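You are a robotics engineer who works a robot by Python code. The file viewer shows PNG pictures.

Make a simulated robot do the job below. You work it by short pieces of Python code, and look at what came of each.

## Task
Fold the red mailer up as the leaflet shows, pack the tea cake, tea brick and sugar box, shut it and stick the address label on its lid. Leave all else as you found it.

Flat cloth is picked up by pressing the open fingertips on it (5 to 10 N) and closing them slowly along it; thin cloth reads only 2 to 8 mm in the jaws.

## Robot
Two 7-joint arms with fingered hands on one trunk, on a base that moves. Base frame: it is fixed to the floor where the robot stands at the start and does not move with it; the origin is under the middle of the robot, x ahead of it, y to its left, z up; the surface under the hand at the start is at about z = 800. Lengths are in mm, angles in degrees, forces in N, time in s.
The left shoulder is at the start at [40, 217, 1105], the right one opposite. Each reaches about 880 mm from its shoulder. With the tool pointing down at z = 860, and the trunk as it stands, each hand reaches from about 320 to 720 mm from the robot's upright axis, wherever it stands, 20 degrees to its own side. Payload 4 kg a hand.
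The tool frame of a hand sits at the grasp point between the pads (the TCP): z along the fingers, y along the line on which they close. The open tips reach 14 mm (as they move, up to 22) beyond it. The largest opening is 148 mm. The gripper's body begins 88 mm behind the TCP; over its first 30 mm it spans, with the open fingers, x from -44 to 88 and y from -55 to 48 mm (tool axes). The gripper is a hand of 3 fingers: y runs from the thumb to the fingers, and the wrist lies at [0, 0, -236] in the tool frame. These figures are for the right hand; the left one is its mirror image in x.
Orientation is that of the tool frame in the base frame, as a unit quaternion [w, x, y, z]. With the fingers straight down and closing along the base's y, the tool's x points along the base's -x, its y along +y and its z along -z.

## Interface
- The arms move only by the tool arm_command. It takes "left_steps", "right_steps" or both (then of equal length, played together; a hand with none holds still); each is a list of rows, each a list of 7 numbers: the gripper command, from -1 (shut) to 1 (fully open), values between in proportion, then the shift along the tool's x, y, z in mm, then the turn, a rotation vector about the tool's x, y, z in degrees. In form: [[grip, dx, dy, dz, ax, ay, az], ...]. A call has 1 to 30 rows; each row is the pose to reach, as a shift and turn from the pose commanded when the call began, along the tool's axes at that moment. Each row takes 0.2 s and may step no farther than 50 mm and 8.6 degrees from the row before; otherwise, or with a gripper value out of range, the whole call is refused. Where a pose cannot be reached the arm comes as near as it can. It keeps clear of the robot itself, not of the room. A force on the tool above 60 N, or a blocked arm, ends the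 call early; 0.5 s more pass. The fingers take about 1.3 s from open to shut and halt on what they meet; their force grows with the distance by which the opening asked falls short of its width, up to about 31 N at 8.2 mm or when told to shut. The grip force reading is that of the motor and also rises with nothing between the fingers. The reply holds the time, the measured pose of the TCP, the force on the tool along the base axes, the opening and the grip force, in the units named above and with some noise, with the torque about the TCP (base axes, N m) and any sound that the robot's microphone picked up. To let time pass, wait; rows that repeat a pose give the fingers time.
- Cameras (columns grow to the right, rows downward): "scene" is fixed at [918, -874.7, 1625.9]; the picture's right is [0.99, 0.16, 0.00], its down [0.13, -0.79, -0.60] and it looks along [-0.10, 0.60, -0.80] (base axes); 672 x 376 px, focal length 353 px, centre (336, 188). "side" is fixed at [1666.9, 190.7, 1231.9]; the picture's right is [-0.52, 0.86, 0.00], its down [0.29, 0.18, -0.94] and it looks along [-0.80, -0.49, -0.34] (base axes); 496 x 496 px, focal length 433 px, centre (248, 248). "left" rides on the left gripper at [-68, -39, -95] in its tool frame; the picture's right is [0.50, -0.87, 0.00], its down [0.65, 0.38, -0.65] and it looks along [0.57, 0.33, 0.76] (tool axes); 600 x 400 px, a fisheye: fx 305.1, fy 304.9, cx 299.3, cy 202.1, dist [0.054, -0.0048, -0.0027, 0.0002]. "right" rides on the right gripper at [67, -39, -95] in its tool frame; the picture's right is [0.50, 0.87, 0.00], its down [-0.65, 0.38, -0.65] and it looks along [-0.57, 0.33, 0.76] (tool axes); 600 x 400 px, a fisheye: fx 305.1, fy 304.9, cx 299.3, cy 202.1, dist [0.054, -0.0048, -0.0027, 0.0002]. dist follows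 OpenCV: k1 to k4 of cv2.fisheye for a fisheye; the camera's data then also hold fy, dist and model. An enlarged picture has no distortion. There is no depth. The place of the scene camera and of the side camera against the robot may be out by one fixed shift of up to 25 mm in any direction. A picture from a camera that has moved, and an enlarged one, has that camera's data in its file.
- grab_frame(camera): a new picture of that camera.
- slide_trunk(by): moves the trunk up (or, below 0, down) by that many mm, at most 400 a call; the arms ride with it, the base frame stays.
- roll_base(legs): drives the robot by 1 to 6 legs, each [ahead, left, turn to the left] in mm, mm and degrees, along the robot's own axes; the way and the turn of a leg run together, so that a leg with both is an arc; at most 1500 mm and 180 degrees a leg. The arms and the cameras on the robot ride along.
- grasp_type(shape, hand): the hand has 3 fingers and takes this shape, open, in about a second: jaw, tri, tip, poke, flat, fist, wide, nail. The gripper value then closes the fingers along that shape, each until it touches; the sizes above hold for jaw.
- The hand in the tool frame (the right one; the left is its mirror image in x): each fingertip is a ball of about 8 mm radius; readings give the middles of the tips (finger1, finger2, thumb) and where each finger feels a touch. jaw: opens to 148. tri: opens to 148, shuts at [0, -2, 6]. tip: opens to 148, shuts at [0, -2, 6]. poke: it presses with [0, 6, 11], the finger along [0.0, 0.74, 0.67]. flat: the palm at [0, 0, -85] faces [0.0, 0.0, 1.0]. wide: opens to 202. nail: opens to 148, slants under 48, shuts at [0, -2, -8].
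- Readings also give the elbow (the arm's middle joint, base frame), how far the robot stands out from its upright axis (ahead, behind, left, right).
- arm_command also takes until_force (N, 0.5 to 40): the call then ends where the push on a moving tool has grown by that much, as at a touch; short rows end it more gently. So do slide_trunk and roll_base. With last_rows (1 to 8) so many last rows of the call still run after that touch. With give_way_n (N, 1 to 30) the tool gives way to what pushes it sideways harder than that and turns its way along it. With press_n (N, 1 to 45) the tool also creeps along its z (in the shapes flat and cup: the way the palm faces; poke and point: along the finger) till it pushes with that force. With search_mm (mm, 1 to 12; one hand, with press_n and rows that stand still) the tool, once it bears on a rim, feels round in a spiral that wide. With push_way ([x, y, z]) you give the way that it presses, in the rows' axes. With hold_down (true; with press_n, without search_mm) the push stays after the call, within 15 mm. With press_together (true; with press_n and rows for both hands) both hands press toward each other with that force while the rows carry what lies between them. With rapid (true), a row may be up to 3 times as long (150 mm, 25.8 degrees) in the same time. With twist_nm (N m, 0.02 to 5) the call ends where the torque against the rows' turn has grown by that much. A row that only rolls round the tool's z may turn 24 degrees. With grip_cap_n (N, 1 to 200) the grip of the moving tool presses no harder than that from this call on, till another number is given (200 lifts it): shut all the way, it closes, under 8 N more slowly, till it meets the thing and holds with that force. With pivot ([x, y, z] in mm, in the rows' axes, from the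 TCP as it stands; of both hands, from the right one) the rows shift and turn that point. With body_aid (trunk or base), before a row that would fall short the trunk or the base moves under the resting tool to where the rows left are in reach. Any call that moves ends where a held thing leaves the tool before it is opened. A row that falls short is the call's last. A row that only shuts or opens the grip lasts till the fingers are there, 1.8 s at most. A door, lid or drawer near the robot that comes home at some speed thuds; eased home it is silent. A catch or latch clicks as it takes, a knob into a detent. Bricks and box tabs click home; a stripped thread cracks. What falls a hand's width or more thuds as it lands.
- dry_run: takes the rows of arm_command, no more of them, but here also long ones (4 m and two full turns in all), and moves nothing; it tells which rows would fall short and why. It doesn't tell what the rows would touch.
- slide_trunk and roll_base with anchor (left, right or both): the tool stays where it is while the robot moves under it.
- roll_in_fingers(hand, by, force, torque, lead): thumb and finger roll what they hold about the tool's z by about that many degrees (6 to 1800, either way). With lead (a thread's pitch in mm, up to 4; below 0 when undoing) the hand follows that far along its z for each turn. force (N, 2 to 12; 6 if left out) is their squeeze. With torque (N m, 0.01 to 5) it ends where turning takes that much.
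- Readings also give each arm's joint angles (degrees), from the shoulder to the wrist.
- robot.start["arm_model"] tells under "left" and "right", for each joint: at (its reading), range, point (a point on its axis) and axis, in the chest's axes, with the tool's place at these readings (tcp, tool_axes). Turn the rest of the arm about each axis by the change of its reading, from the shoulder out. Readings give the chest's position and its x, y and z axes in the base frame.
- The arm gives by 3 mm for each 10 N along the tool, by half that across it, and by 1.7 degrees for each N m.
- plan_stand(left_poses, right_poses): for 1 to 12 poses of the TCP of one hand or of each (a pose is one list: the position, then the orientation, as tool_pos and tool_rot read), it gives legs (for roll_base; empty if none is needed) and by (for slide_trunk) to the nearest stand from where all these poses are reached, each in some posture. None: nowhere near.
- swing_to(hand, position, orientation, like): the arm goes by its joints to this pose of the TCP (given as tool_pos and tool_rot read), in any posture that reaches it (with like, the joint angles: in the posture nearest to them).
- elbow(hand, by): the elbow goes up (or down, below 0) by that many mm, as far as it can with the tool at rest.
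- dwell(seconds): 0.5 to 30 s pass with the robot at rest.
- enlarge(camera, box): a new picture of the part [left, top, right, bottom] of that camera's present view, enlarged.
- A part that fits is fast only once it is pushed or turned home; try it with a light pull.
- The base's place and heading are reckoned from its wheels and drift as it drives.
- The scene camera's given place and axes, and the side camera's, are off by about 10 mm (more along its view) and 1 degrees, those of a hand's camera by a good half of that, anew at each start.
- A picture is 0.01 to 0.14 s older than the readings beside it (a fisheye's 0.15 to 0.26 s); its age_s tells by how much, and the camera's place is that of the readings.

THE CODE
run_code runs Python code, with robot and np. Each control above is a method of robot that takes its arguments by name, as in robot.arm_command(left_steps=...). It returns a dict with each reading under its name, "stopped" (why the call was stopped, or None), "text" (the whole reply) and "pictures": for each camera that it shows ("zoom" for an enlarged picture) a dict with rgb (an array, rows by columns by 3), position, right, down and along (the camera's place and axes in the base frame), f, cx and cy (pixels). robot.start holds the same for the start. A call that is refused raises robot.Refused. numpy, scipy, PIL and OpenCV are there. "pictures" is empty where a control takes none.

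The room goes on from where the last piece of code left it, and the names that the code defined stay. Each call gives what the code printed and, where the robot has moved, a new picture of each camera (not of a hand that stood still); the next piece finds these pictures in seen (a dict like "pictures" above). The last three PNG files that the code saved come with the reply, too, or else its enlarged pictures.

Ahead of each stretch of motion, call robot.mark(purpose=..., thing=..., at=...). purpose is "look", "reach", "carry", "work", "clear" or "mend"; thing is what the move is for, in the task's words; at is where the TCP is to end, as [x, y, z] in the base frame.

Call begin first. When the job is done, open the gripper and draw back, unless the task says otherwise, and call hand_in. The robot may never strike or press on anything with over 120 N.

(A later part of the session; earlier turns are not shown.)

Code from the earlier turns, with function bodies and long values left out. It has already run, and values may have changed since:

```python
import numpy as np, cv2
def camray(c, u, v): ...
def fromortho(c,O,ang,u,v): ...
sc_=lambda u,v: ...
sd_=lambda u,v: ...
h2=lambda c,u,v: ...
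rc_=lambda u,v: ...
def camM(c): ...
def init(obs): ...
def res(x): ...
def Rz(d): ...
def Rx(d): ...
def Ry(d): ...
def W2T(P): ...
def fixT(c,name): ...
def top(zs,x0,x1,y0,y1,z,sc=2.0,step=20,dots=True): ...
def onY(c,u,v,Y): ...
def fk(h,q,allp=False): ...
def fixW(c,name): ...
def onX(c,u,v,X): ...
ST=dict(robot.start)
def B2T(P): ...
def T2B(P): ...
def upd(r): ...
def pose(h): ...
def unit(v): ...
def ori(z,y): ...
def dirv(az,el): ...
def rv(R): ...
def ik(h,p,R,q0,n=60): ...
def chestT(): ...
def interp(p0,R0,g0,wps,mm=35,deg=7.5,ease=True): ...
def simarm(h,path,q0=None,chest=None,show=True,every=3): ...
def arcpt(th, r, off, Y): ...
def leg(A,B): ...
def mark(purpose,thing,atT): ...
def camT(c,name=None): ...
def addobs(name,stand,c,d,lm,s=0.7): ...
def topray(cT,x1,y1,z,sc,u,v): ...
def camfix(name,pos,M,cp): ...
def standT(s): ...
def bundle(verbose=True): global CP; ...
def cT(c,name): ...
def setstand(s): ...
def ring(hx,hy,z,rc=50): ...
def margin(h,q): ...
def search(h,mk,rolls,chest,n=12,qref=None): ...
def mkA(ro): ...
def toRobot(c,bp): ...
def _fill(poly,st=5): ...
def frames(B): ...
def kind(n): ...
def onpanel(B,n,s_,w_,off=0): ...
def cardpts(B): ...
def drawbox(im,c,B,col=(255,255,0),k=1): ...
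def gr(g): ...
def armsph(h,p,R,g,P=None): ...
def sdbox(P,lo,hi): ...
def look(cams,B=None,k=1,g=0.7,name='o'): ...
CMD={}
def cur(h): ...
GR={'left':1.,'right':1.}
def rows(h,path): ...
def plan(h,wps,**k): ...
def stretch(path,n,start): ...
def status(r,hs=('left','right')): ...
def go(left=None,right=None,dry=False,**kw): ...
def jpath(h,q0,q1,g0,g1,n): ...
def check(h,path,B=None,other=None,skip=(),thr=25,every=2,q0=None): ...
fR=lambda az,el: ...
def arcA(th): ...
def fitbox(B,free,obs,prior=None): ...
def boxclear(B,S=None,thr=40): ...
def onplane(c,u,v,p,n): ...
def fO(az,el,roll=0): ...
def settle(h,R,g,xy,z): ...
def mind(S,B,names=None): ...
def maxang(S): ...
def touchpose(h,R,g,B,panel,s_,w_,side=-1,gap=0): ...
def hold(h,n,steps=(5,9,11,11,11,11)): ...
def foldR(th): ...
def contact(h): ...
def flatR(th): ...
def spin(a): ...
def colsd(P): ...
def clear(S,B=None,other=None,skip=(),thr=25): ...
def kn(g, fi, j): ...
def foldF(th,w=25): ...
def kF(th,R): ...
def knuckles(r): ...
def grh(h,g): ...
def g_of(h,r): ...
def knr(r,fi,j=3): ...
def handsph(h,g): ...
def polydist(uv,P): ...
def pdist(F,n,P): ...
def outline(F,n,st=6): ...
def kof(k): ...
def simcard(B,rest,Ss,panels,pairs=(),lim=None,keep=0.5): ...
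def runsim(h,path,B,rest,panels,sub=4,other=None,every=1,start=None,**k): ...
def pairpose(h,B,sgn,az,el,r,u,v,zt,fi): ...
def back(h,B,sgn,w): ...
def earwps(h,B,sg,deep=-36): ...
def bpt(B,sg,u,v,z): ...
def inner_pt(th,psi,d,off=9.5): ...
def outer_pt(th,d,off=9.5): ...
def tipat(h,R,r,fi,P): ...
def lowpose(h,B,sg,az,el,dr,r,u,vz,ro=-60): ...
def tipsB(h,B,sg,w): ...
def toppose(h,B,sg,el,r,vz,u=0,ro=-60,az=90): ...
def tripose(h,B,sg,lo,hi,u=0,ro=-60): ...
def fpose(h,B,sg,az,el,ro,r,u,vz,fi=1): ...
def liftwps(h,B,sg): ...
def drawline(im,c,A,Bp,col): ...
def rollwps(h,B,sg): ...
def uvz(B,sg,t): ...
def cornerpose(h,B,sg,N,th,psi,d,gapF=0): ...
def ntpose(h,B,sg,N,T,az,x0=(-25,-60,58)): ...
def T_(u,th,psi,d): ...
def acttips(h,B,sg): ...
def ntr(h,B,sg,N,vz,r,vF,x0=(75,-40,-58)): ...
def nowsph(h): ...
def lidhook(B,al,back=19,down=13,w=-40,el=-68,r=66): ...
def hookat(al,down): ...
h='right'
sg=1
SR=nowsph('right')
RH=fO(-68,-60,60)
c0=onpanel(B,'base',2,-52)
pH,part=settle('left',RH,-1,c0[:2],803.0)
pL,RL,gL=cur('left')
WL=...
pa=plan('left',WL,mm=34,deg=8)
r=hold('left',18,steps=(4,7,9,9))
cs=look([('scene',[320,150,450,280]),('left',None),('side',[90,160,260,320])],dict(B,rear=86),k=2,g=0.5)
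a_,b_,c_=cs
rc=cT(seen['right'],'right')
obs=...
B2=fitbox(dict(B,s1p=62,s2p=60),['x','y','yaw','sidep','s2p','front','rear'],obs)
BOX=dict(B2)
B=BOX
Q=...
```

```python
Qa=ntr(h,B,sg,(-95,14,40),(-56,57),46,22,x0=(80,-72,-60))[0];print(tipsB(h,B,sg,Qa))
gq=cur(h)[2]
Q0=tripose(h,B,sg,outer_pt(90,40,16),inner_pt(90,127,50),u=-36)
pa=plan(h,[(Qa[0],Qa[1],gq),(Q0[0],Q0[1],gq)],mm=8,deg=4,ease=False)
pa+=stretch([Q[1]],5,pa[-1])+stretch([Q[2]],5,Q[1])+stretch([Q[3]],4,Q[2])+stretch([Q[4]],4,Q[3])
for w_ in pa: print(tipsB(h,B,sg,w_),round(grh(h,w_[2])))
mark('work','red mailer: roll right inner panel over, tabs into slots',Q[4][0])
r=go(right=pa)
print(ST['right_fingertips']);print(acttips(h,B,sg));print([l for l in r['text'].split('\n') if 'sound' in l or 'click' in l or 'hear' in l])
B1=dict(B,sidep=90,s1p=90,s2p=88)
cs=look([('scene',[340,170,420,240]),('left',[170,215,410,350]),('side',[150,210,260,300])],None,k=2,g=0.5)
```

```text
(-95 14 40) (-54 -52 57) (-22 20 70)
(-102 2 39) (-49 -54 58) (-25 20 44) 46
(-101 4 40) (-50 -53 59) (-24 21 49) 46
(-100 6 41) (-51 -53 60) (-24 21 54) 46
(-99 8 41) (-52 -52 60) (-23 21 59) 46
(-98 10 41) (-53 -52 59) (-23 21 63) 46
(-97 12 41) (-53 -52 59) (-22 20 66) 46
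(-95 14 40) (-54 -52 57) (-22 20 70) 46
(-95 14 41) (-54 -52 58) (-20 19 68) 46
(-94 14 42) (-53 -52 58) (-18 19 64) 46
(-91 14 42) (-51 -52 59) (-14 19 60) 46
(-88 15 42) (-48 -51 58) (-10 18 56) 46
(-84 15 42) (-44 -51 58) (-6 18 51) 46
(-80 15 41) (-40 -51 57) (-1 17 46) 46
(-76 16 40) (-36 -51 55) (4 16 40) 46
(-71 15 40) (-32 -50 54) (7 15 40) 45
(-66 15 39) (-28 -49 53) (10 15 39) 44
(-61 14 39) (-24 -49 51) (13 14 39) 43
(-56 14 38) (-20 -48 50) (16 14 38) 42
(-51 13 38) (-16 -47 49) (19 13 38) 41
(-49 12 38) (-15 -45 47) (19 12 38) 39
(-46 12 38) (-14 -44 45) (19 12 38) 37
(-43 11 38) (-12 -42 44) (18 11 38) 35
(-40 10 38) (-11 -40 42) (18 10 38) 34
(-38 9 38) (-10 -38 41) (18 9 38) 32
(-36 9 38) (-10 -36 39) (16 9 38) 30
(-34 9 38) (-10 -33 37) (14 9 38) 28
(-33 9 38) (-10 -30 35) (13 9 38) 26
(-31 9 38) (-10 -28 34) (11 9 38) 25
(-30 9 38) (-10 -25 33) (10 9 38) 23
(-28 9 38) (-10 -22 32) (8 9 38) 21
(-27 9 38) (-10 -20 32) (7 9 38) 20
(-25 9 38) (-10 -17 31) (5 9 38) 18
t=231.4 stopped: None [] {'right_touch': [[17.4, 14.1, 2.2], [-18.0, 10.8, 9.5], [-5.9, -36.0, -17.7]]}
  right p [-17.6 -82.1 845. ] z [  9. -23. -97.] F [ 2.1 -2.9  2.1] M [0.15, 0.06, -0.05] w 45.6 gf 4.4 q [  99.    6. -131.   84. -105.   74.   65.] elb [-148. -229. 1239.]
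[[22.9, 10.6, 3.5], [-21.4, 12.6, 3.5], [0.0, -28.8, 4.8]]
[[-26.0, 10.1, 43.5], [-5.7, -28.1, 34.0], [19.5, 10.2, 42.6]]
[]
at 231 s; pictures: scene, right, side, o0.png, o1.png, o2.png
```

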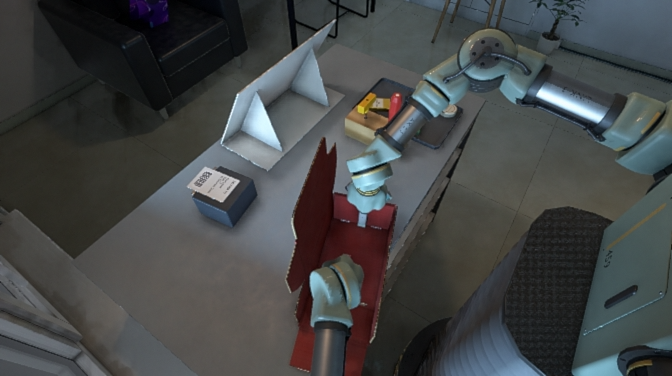

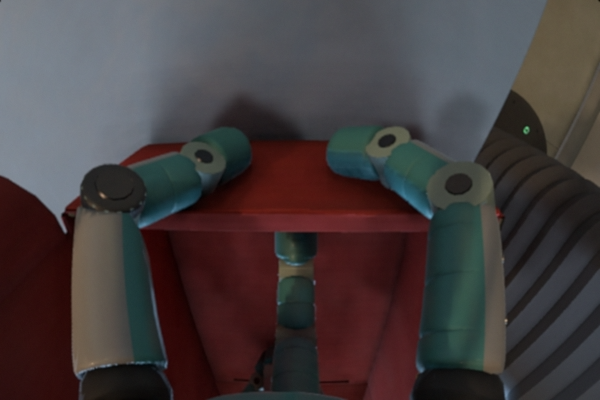

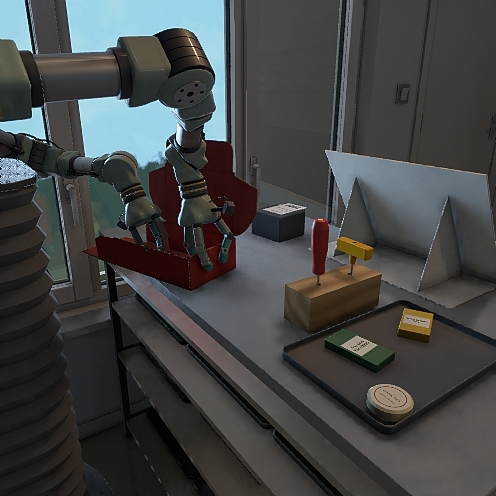

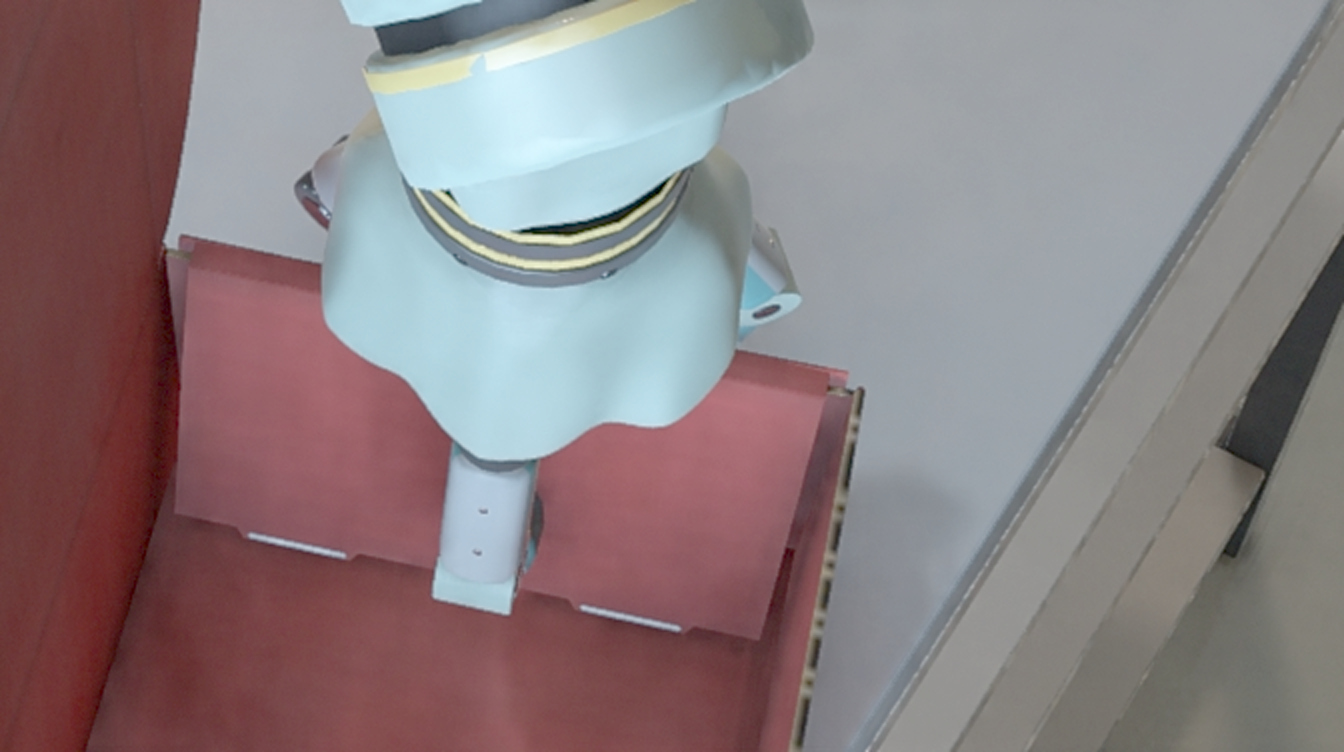

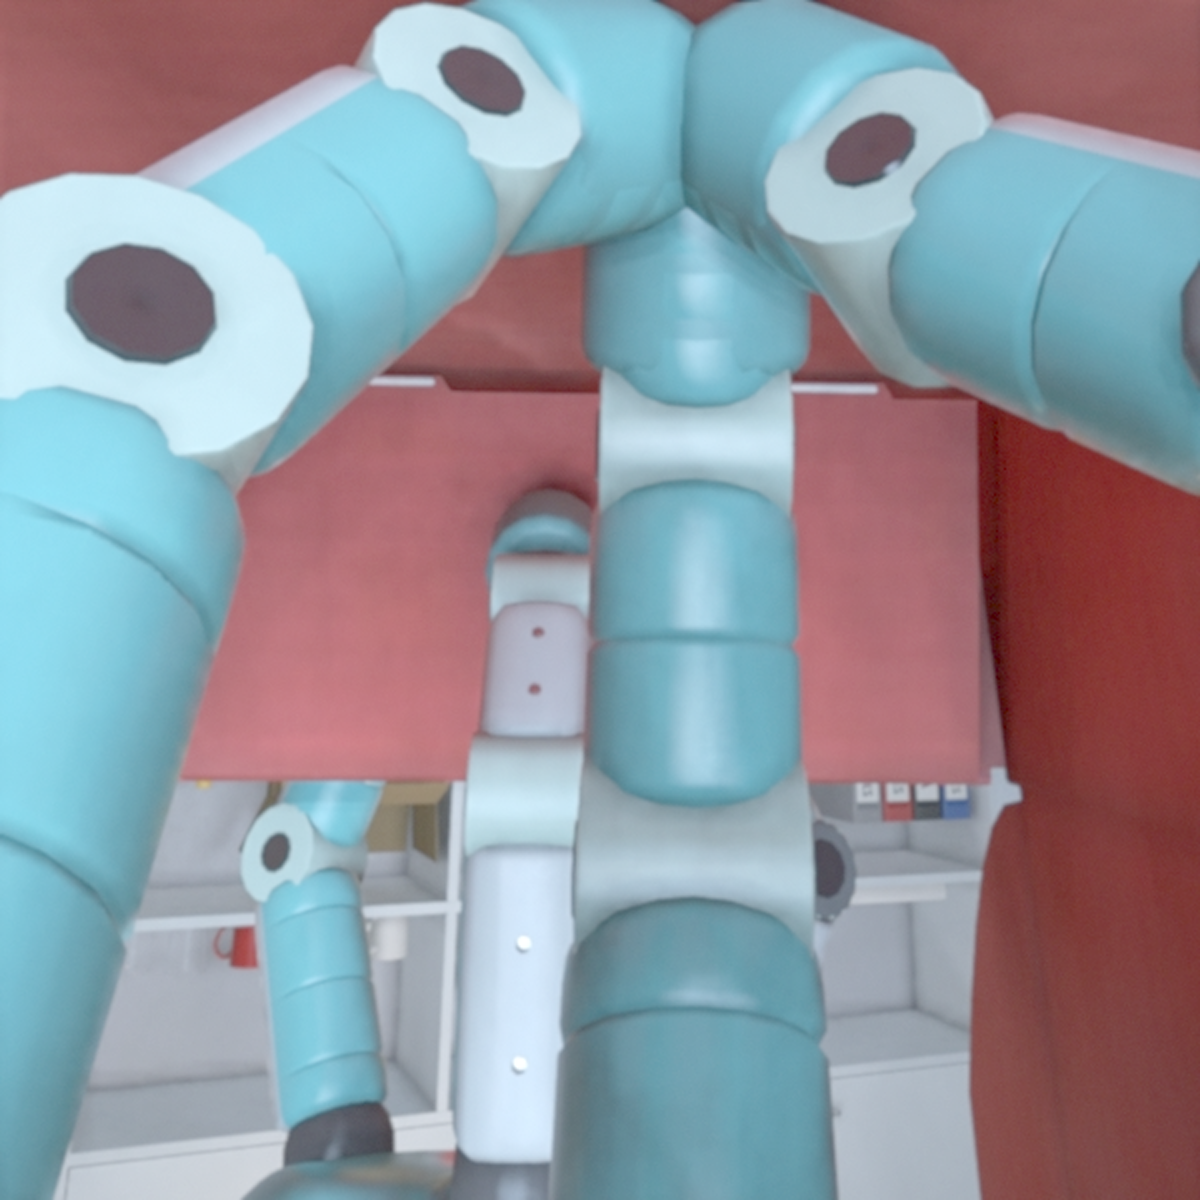

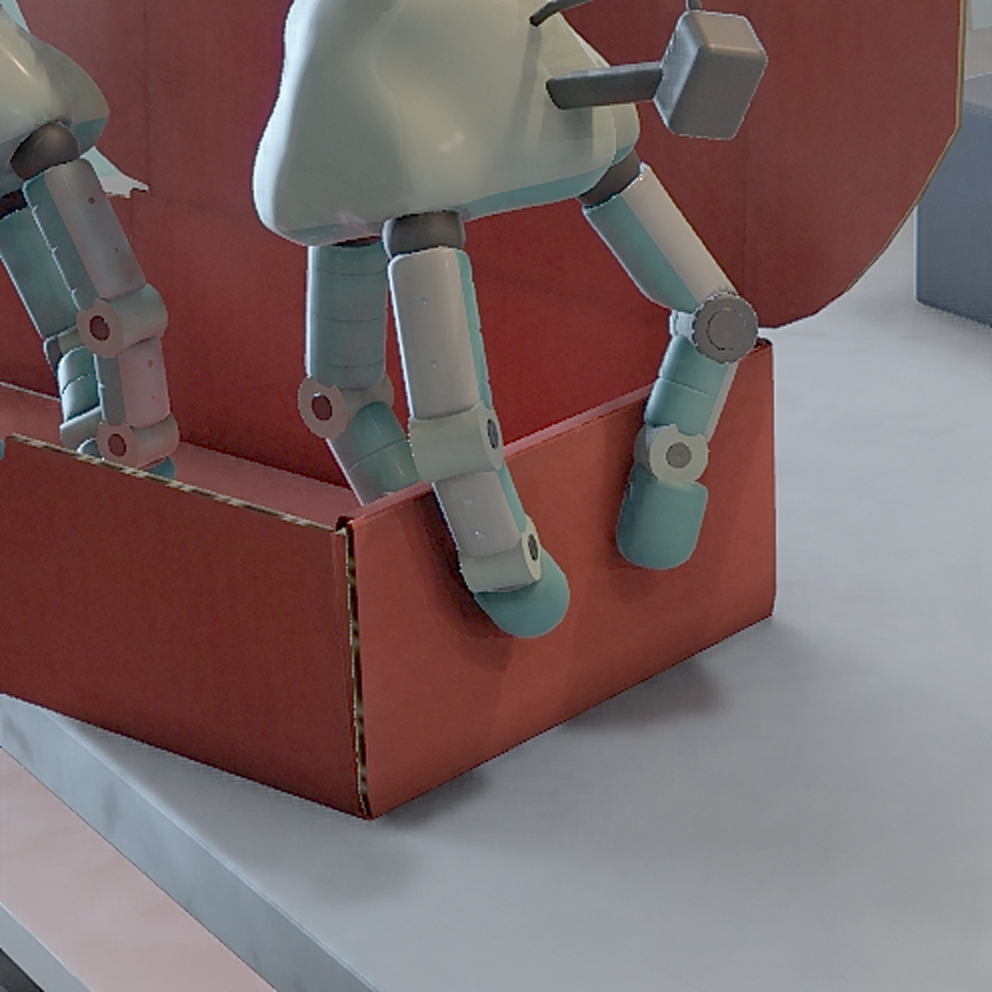

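```python
Qf=tripose(h,B,sg,outer_pt(90,39,9),np.array([-17.5,37.5]),u=-8)
pa=[(p,R,-1) for p,R,_ in stretch([Qf],4,cur(h))]+[(Qf[0],Qf[1],-1)]*4
mark('work','red mailer: press right tabs into slots',Qf[0])
r=go(right=pa)
print(acttips(h,B,sg));print(r['text'])
cs=look([('scene',[340,170,420,240]),('left',[170,215,410,350])],None,k=1,g=0.5)
```

```text
t=233.1 stopped: None [] {'right_touch': [[16.3, 12.8, 4.3], [-16.0, 10.0, 6.7], [-5.5, -22.8, 4.9]]}
  right p [-16.6 -82.  848.7] z [   3.   -4. -100.] F [ 1.7 -3.3  0.2] M [-0.01, -0.0, -0.04] w 37.2 gf 5.3 q [  97.   13. -126.   84. -100.   70.   58.] elb [-150. -275. 1228.]
[[-23.0, 9.6, 42.9], [-5.2, -28.9, 41.6], [17.8, 8.3, 42.0]]
clock: 233.1
left_tool_pos: [839.9, -514.5, 817.6]
left_tool_rot: [-0.123, 0.52, 0.813, 0.232]
left_wrist_force: [0.0, -5.9, 18.3]
left_mean force: [0.76, -4.46, 18.48]
left_still pressing with: 18
left_wrist_torque: [-0.05, -0.06, 0.03]
left_width: 0.0
left_gripper_force: 31.0
left_shape: jaw
left_fingertips: [[-4.1, 3.8, 5.5], [4.9, 2.6, 6.1], [-0.5, -5.5, 3.9]]
left_joint angles: [54.0, 39.8, -72.4, 106.0, -134.3, 71.3, 93.1]
left_elbow: [864.9, -910.1, 1033.4]
right_tool_pos: [877.3, -342.3, 848.7]
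right_tool_rot: [-0.024, 0.898, 0.439, 0.009]
right_wrist_force: [0.0, 3.7, 0.2]
right_mean force: [0.74, 3.26, 0.07]
right_wrist_torque: [0.01, 0.0, -0.04]
right_width: 37.2
right_gripper_force: 5.3
right_shape: wide
right_fingertips: [[21.5, 9.2, 4.8], [-20.8, 12.8, 4.4], [0.1, -25.6, 6.1]]
right_touch: [[16.3, 12.8, 4.3], [-16.0, 10.0, 6.7], [-5.5, -22.8, 4.9]]
right_joint angles: [97.2, 13.4, -125.5, 84.3, -100.0, 69.5, 58.3]
right_elbow: [1084.5, -231.9, 1228.3]
right joints allow a turn about the tool's z of: [140.0, -230.0]
trunk travel left (down, up): [-375.0, 131.0]
robot x, y, heading: [1317.5, -659.9, 152.8]
stands out: [604.0, 276.0, 502.0, 354.0]
chest position: [1312.3, -659.5, 1201.3]
chest axes: [[-0.8895, 0.457, -0.0028], [-0.457, -0.8895, -0.0004], [-0.0027, 0.0009, 1.0]]
at 233 s; pictures: scene, right, side, o0.png, o1.png
```

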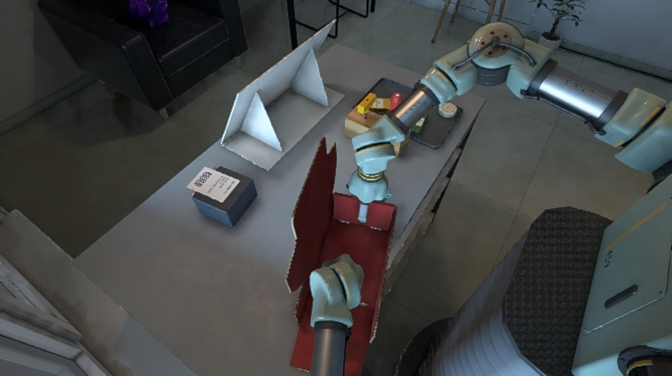

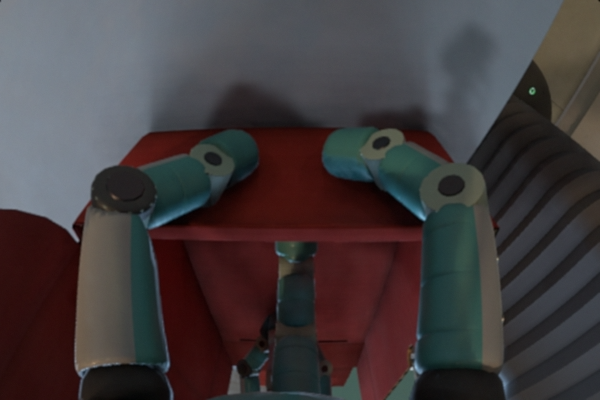

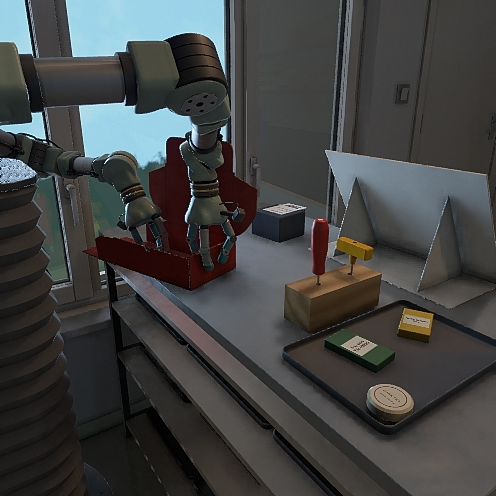

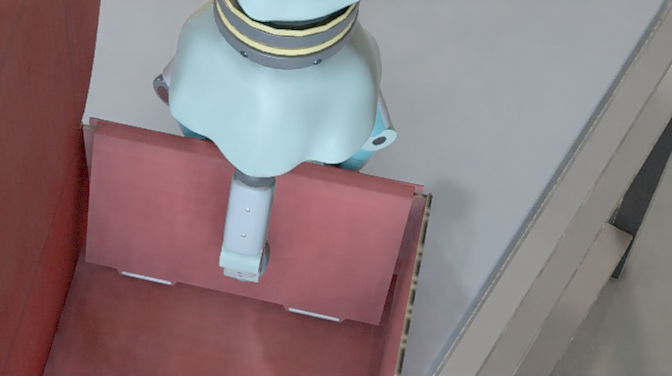

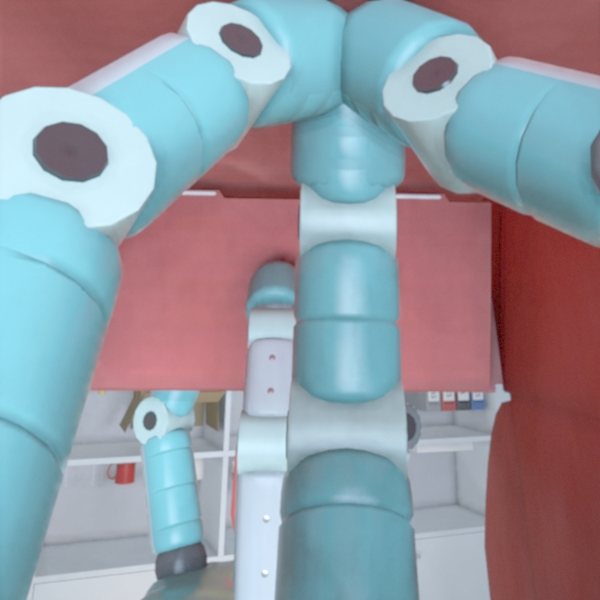

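```python
p,R,_=cur(h)
r=go(right=[(p,R,-1)]*8)
print(acttips(h,B,sg));print([l for l in r['text'].split('\n') if l.startswith('right') or ':' not in l or 'sound' in l])
```

```text
t=234.8 stopped: None [] {'right_touch': [[16.2, 12.4, 4.2], [-15.2, 9.8, 7.2], [-4.5, -22.8, 5.5]]}
  right p [-16.6 -82.  848.7] z [   3.   -4. -100.] F [ 1.3 -3.5 -0.4] M [-0.01, 0.02, -0.02] w 37.1 gf 5.2 q [  97.   13. -126.   84. -100.   70.   58.] elb [-150. -275. 1228.]
[[-23.0, 9.6, 42.9], [-5.2, -28.9, 41.6], [17.8, 8.3, 42.0]]
['right_tool_pos: [877.3, -342.3, 848.7]', 'right_tool_rot: [-0.024, 0.898, 0.439, 0.009]', 'right_wrist_force: [0.5, 3.7, -0.4]', 'right_mean force: [0.37, 3.48, 0.12]', 'right_wrist_torque: [0.0, -0.02, -0.02]', 'right_width: 37.1', 'right_gripper_force: 5.2', 'right_shape: wide', 'right_fingertips: [[21.5, 9.2, 4.8], [-20.8, 12.8, 4.4], [0.1, -25.6, 6.1]]', 'right_touch: [[16.2, 12.4, 4.2], [-15.2, 9.8, 7.2], [-4.5, -22.8, 5.5]]', 'right_joint angles: [97.2, 13.4, -125.5, 84.3, -100.0, 69.5, 58.4]', 'right_elbow: [1084.5, -231.9, 1228.3]', "right joints allow a turn about the tool's z of: [140.0, -230.0]"]
at 235 s; pictures: scene, side
```

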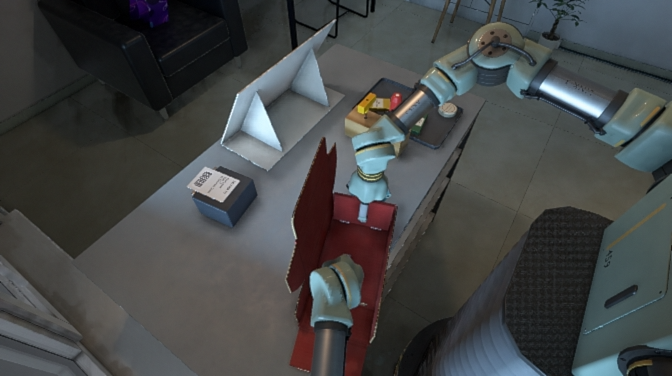

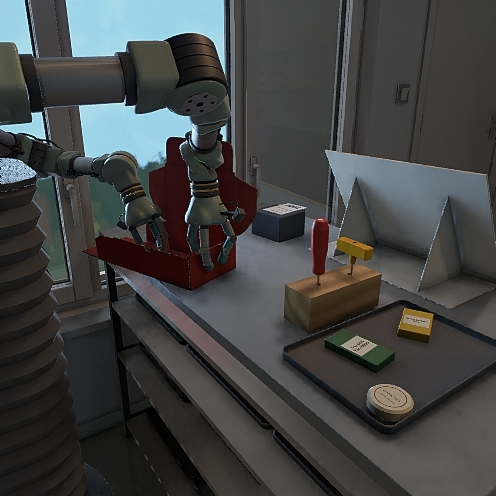

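```python
p,R,_=cur(h)
p2=p+[0,0,-24]
pa=stretch([(p2,R,-1)],5,(p,R,-1))+[(p2,R,-1)]*5
mark('work','red mailer: press right tabs into slots',p2)
r=go(right=pa,grip_cap_n=25)
print(acttips(h,B,sg));print([l for l in r['text'].split('\n') if l.startswith('right_g') or l.split(':')[0] not in('clock',) and not l.startswith(('left','right','chest','trunk','robot','stands'))],r.keys())
cs=look([('scene',[340,170,420,240]),('left',[170,215,410,350])],None,k=1,g=0.5)
```

```text
t=237.4 stopped: None [] {'right_touch': [[8.0, 3.3, -0.1], [-17.5, 10.6, 8.9], [-4.0, -18.4, 3.4]]}
  right p [-13.2 -82.5 837.8] z [   3.   -3. -100.] F [ 1.7 -9.4 23.9] M [0.55, 0.09, -0.32] w 35.3 gf 23.5 q [  95.   14. -125.   83. -101.   68.   59.] elb [-154. -277. 1217.]
[[-8.4, 8.6, 36.2], [-3.5, -25.8, 33.1], [17.0, 7.4, 34.0]]
['right_gripper_force: 23.5'] dict_keys(['stopped', 'text', 'clock', 'left_tool_pos', 'left_tool_rot', 'left_wrist_force', 'left_mean force', 'left_still pressing with', 'left_wrist_torque', 'left_width', 'left_gripper_force', 'left_shape', 'left_fingertips', 'left_joint angles', 'left_elbow', 'right_tool_pos', 'right_tool_rot', 'right_wrist_force', 'right_mean force', 'right_wrist_torque', 'right_width', 'right_gripper_force', 'right_shape', 'right_fingertips', 'right_touch', 'right_joint angles', 'right_elbow', "right joints allow a turn about the tool's z of", 'trunk travel left (down, up)', 'robot x, y, heading', 'stands out', 'chest position', 'chest axes', 'pictures'])
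at 237 s; pictures: scene, right, side, o0.png, o1.png
```

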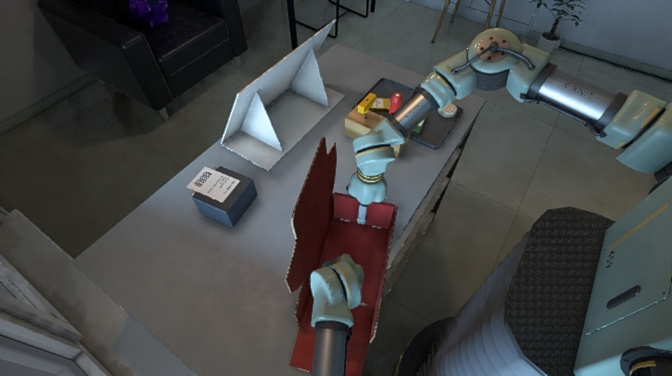

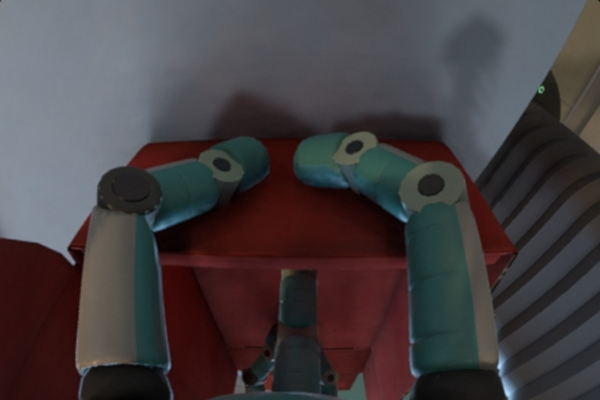

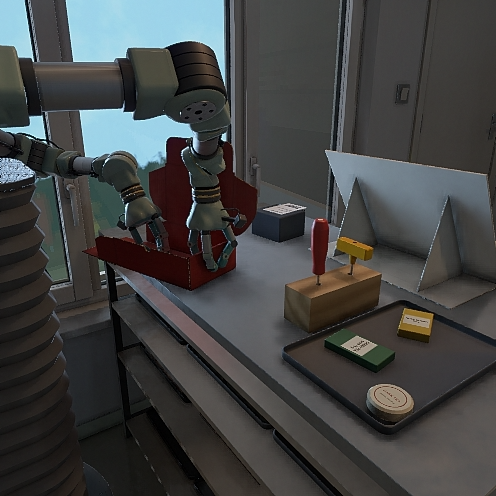

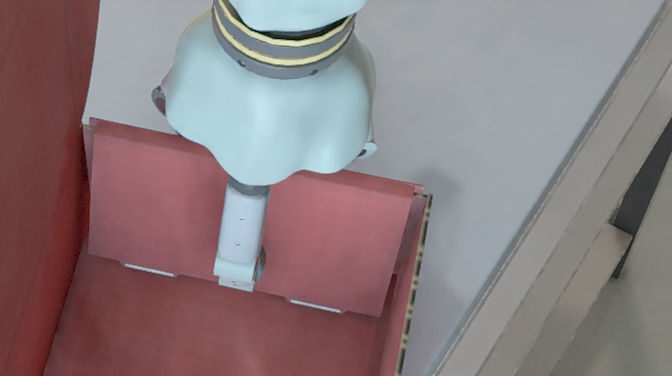

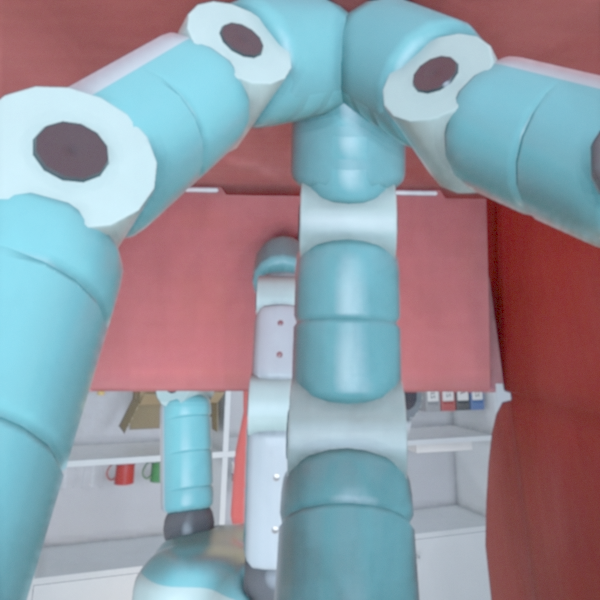

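```python
pm,Rm=pose(h);print(cur(h)[0],pm, h in CMD)
CMD[h]=(p2,R,-1)
out=frames(B)['base'][2]
p3=p2+[0,0,16]+out*3
pa=stretch([(p3,R,-1)],4,(p2,R,-1))+[(p3,R,-1)]*4
mark('work','red mailer: press right tabs into slots',p3)
r=go(right=pa)
print(acttips(h,B,sg));print([l for l in r['text'].split('\n') if l.startswith('right_g') or not l.startswith(('clock','left','right','chest','trunk','robot','stands'))])
cs=look([('scene',[340,170,420,240]),('left',[170,215,410,350])],None,k=1,g=0.5)
```

```text
[-13.2 -82.5 837.8] [-13.2 -82.5 837.8] False
t=239.2 stopped: None [] {'right_touch': [[2.2, -2.8, -1.9], [-5.5, 4.5, 2.2], [-3.0, -11.0, 1.9]]}
  right p [-14.4 -86.8 839. ] z [   2.   -5. -100.] F [ 3.2 -5.5 -0.3] M [0.03, 0.03, -0.17] w 24.2 gf 25.2 q [  96.   14. -126.   84. -101.   69.   58.] elb [-152. -280. 1224.]
[[-5.1, 7.8, 40.3], [-5.1, -11.7, 34.7], [7.8, 8.1, 35.0]]
['right_gripper_force: 25.2']
at 239 s; pictures: scene, right, side, o0.png, o1.png
```

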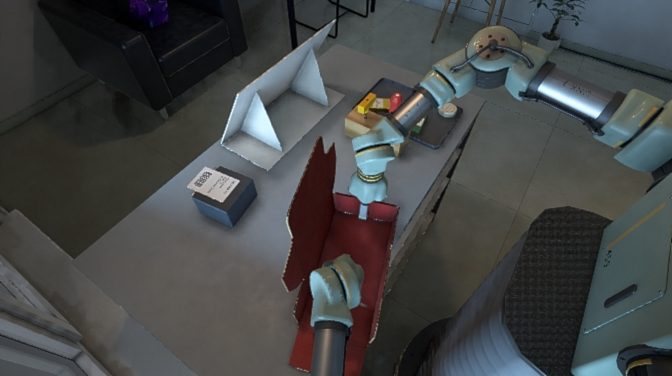

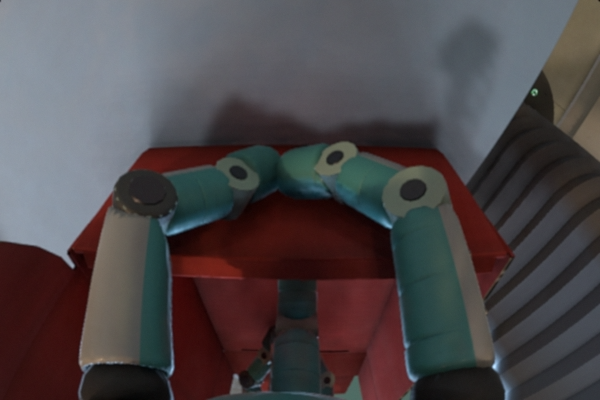

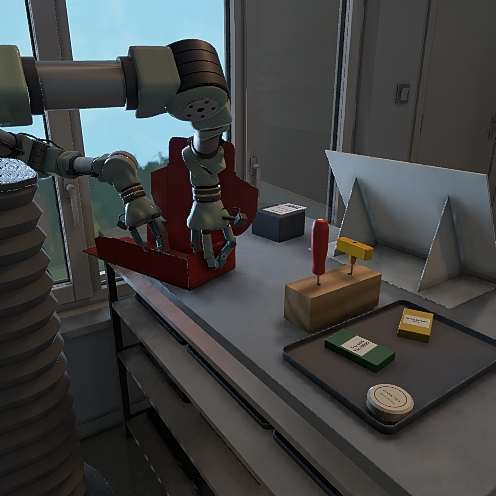

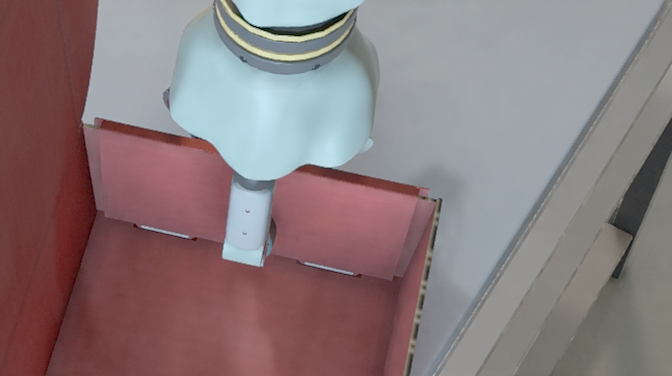

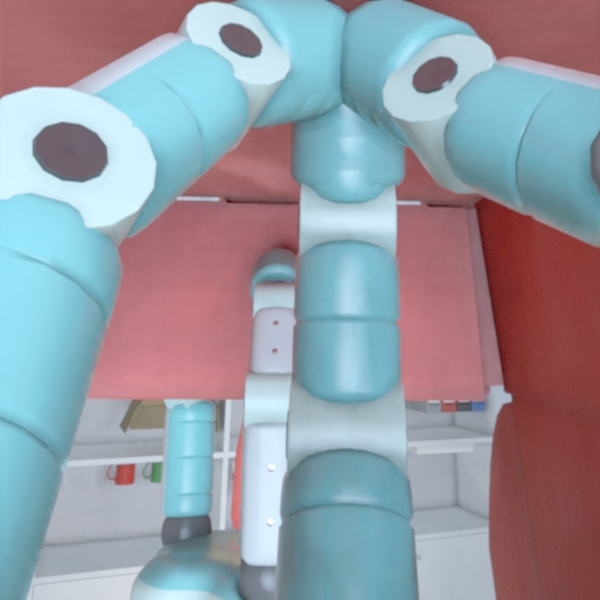

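```python
cs=look([('scene',[345,195,405,232]),('left',[240,235,400,300]),('side',[175,235,245,295])],None,k=2,g=0.55)
```

```text
at 239 s; pictures: o0.png, o1.png, o2.png
```

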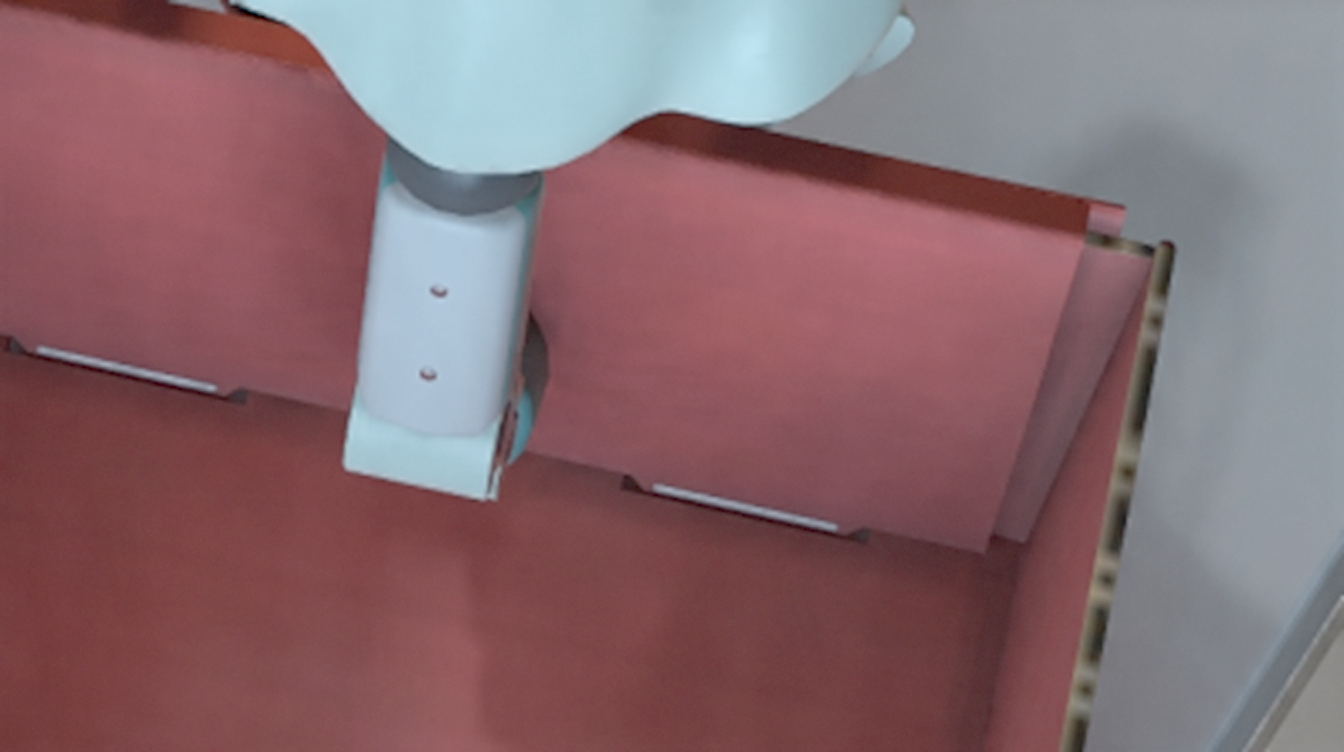

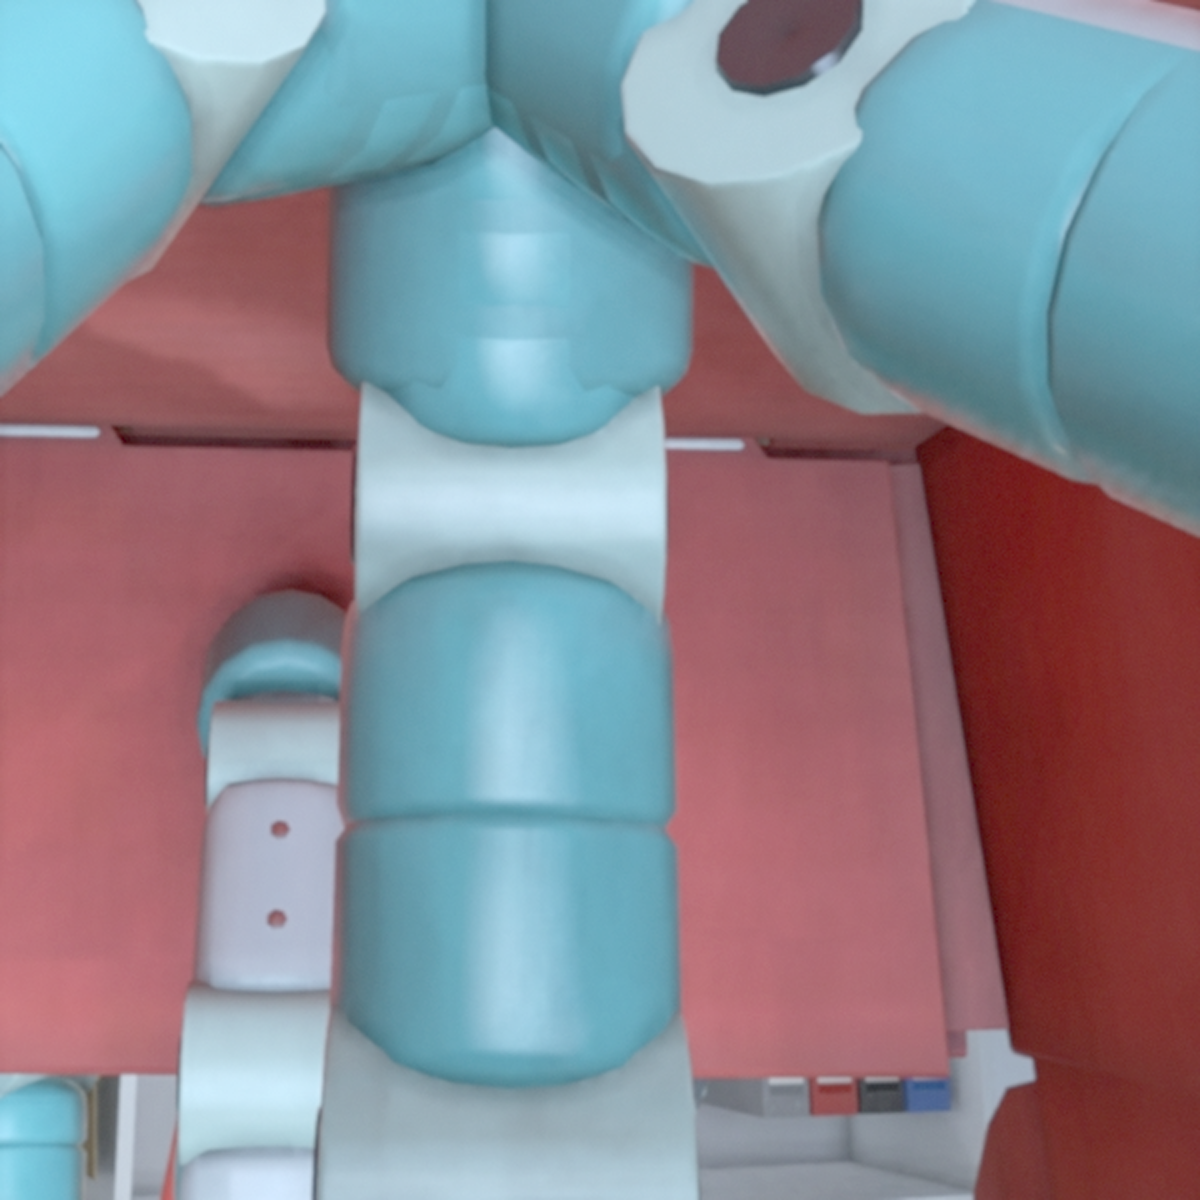

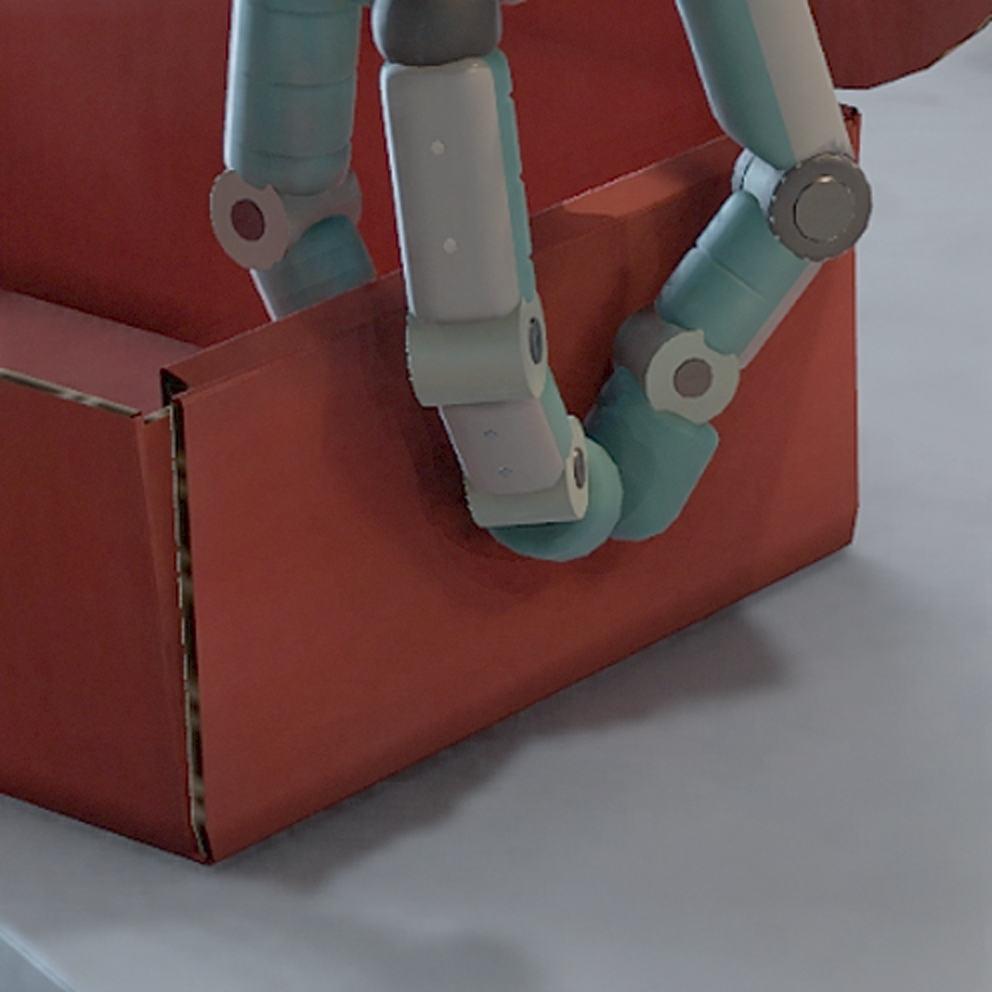

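```python
p,R,_=cur(h)
p4=p+[0,0,-13]
pa=[(p,R,-1)]+stretch([(p4,R,-1)],5,(p,R,-1))+[(p4,R,-1)]*2
mark('work','red mailer: press right tabs into slots',p4)
r=go(right=pa,grip_cap_n=11)
print(acttips(h,B,sg));print([l for l in r['text'].split('\n') if l.startswith('right_g') or not l.startswith(('clock','left','right','chest','trunk','robot','stands'))])
cs=look([('scene',[345,195,405,232]),('left',[240,235,400,300]),('side',[175,235,245,295])],None,k=1,g=0.55)
```

```text
t=240.9 stopped: None [] {'right_touch': [[2.6, 2.3, -1.7], [-6.6, 5.2, 2.0], [-4.7, -11.3, 2.4]]}
  right p [-12.5 -88.2 834. ] z [   3.   -4. -100.] F [ 1.8 -8.  13.8] M [0.06, -0.05, -0.14] w 25.4 gf 10.9 q [  95.   13. -126.   83. -101.   68.   58.] elb [-153. -277. 1216.]
[[-5.6, 10.4, 34.6], [-3.5, -10.3, 29.8], [9.2, 10.1, 30.1]]
['right_gripper_force: 10.9']
at 241 s; pictures: scene, right, side, o0.png, o1.png, o2.png
```

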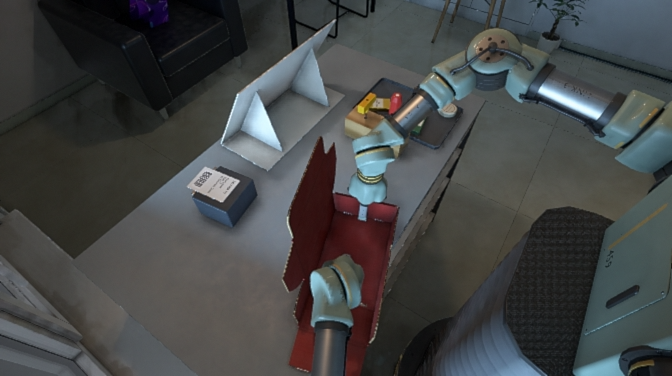

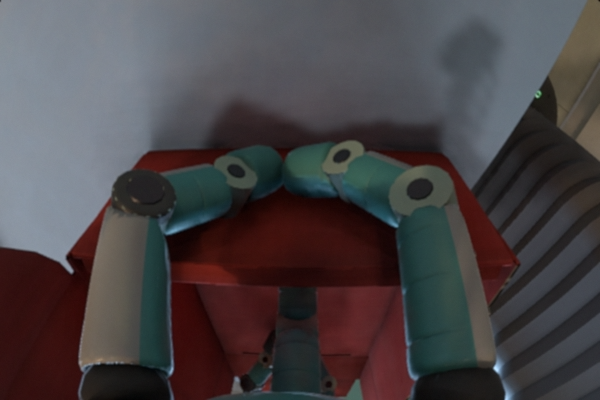

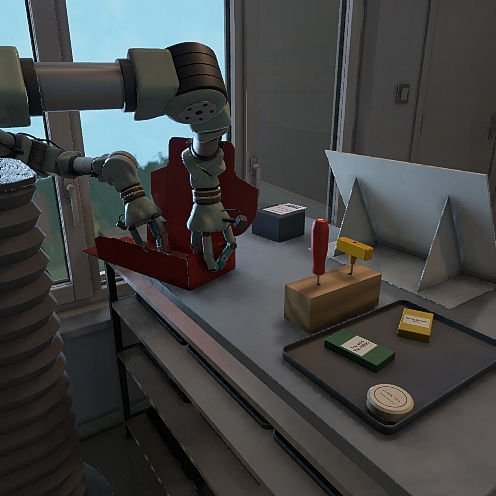

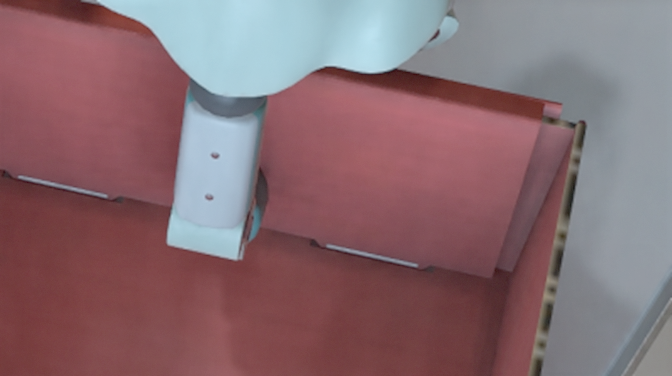

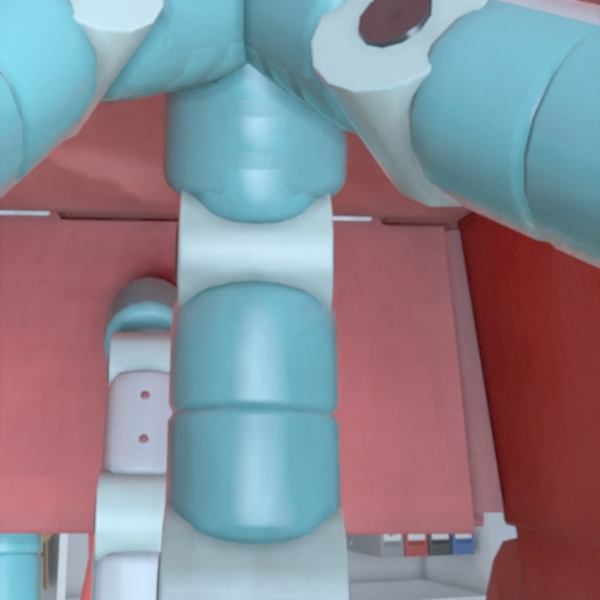

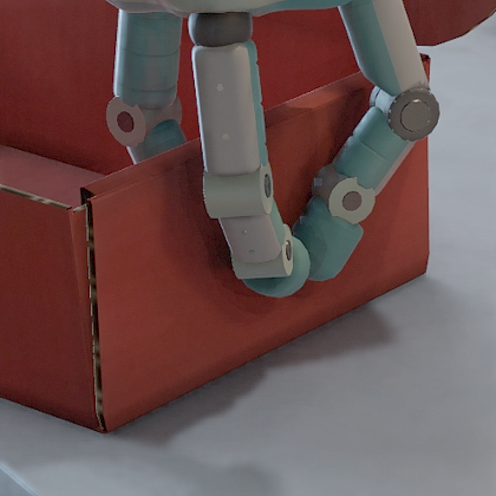

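```python
p,R,_=cur(h);pm,_=pose(h);print(p,pm)
p5=pm+[0,0,1]+out*1.5
g5=g_of(h,25)
pa=[(p,R,g5),((p+p5)/2,R,g5),(p5,R,g5),(p5,R,g5)]
mark('work','red mailer: check that the right tabs hold',p5)
r=go(right=pa)
print(acttips(h,B,sg));print([l for l in r['text'].split('\n') if l.startswith('right_g') or not l.startswith(('clock','left','right','chest','trunk','robot','stands'))])
cs=look([('scene',[345,195,405,232]),('left',[240,235,400,300]),('side',[175,235,245,295])],None,k=1,g=0.55)
```

```text
[-17.4 -90.3 825. ] [-12.5 -88.2 834. ]
t=244.5 stopped: None [] {}
  right p [-10.3 -85.1 838.4] z [   3.   -5. -100.] F [-0.4  0.4  0.7] M [0.02, -0.01, 0.0] w 32.6 gf 0.0 q [  96.   13. -126.   82. -100.   69.   57.] elb [-151. -274. 1217.]
[[-21.5, 13.2, 32.0], [1.1, -24.2, 29.0], [22.2, 13.3, 31.7]]
['right_gripper_force: 0.0']
at 244 s; pictures: scene, right, side, o0.png, o1.png, o2.png
```

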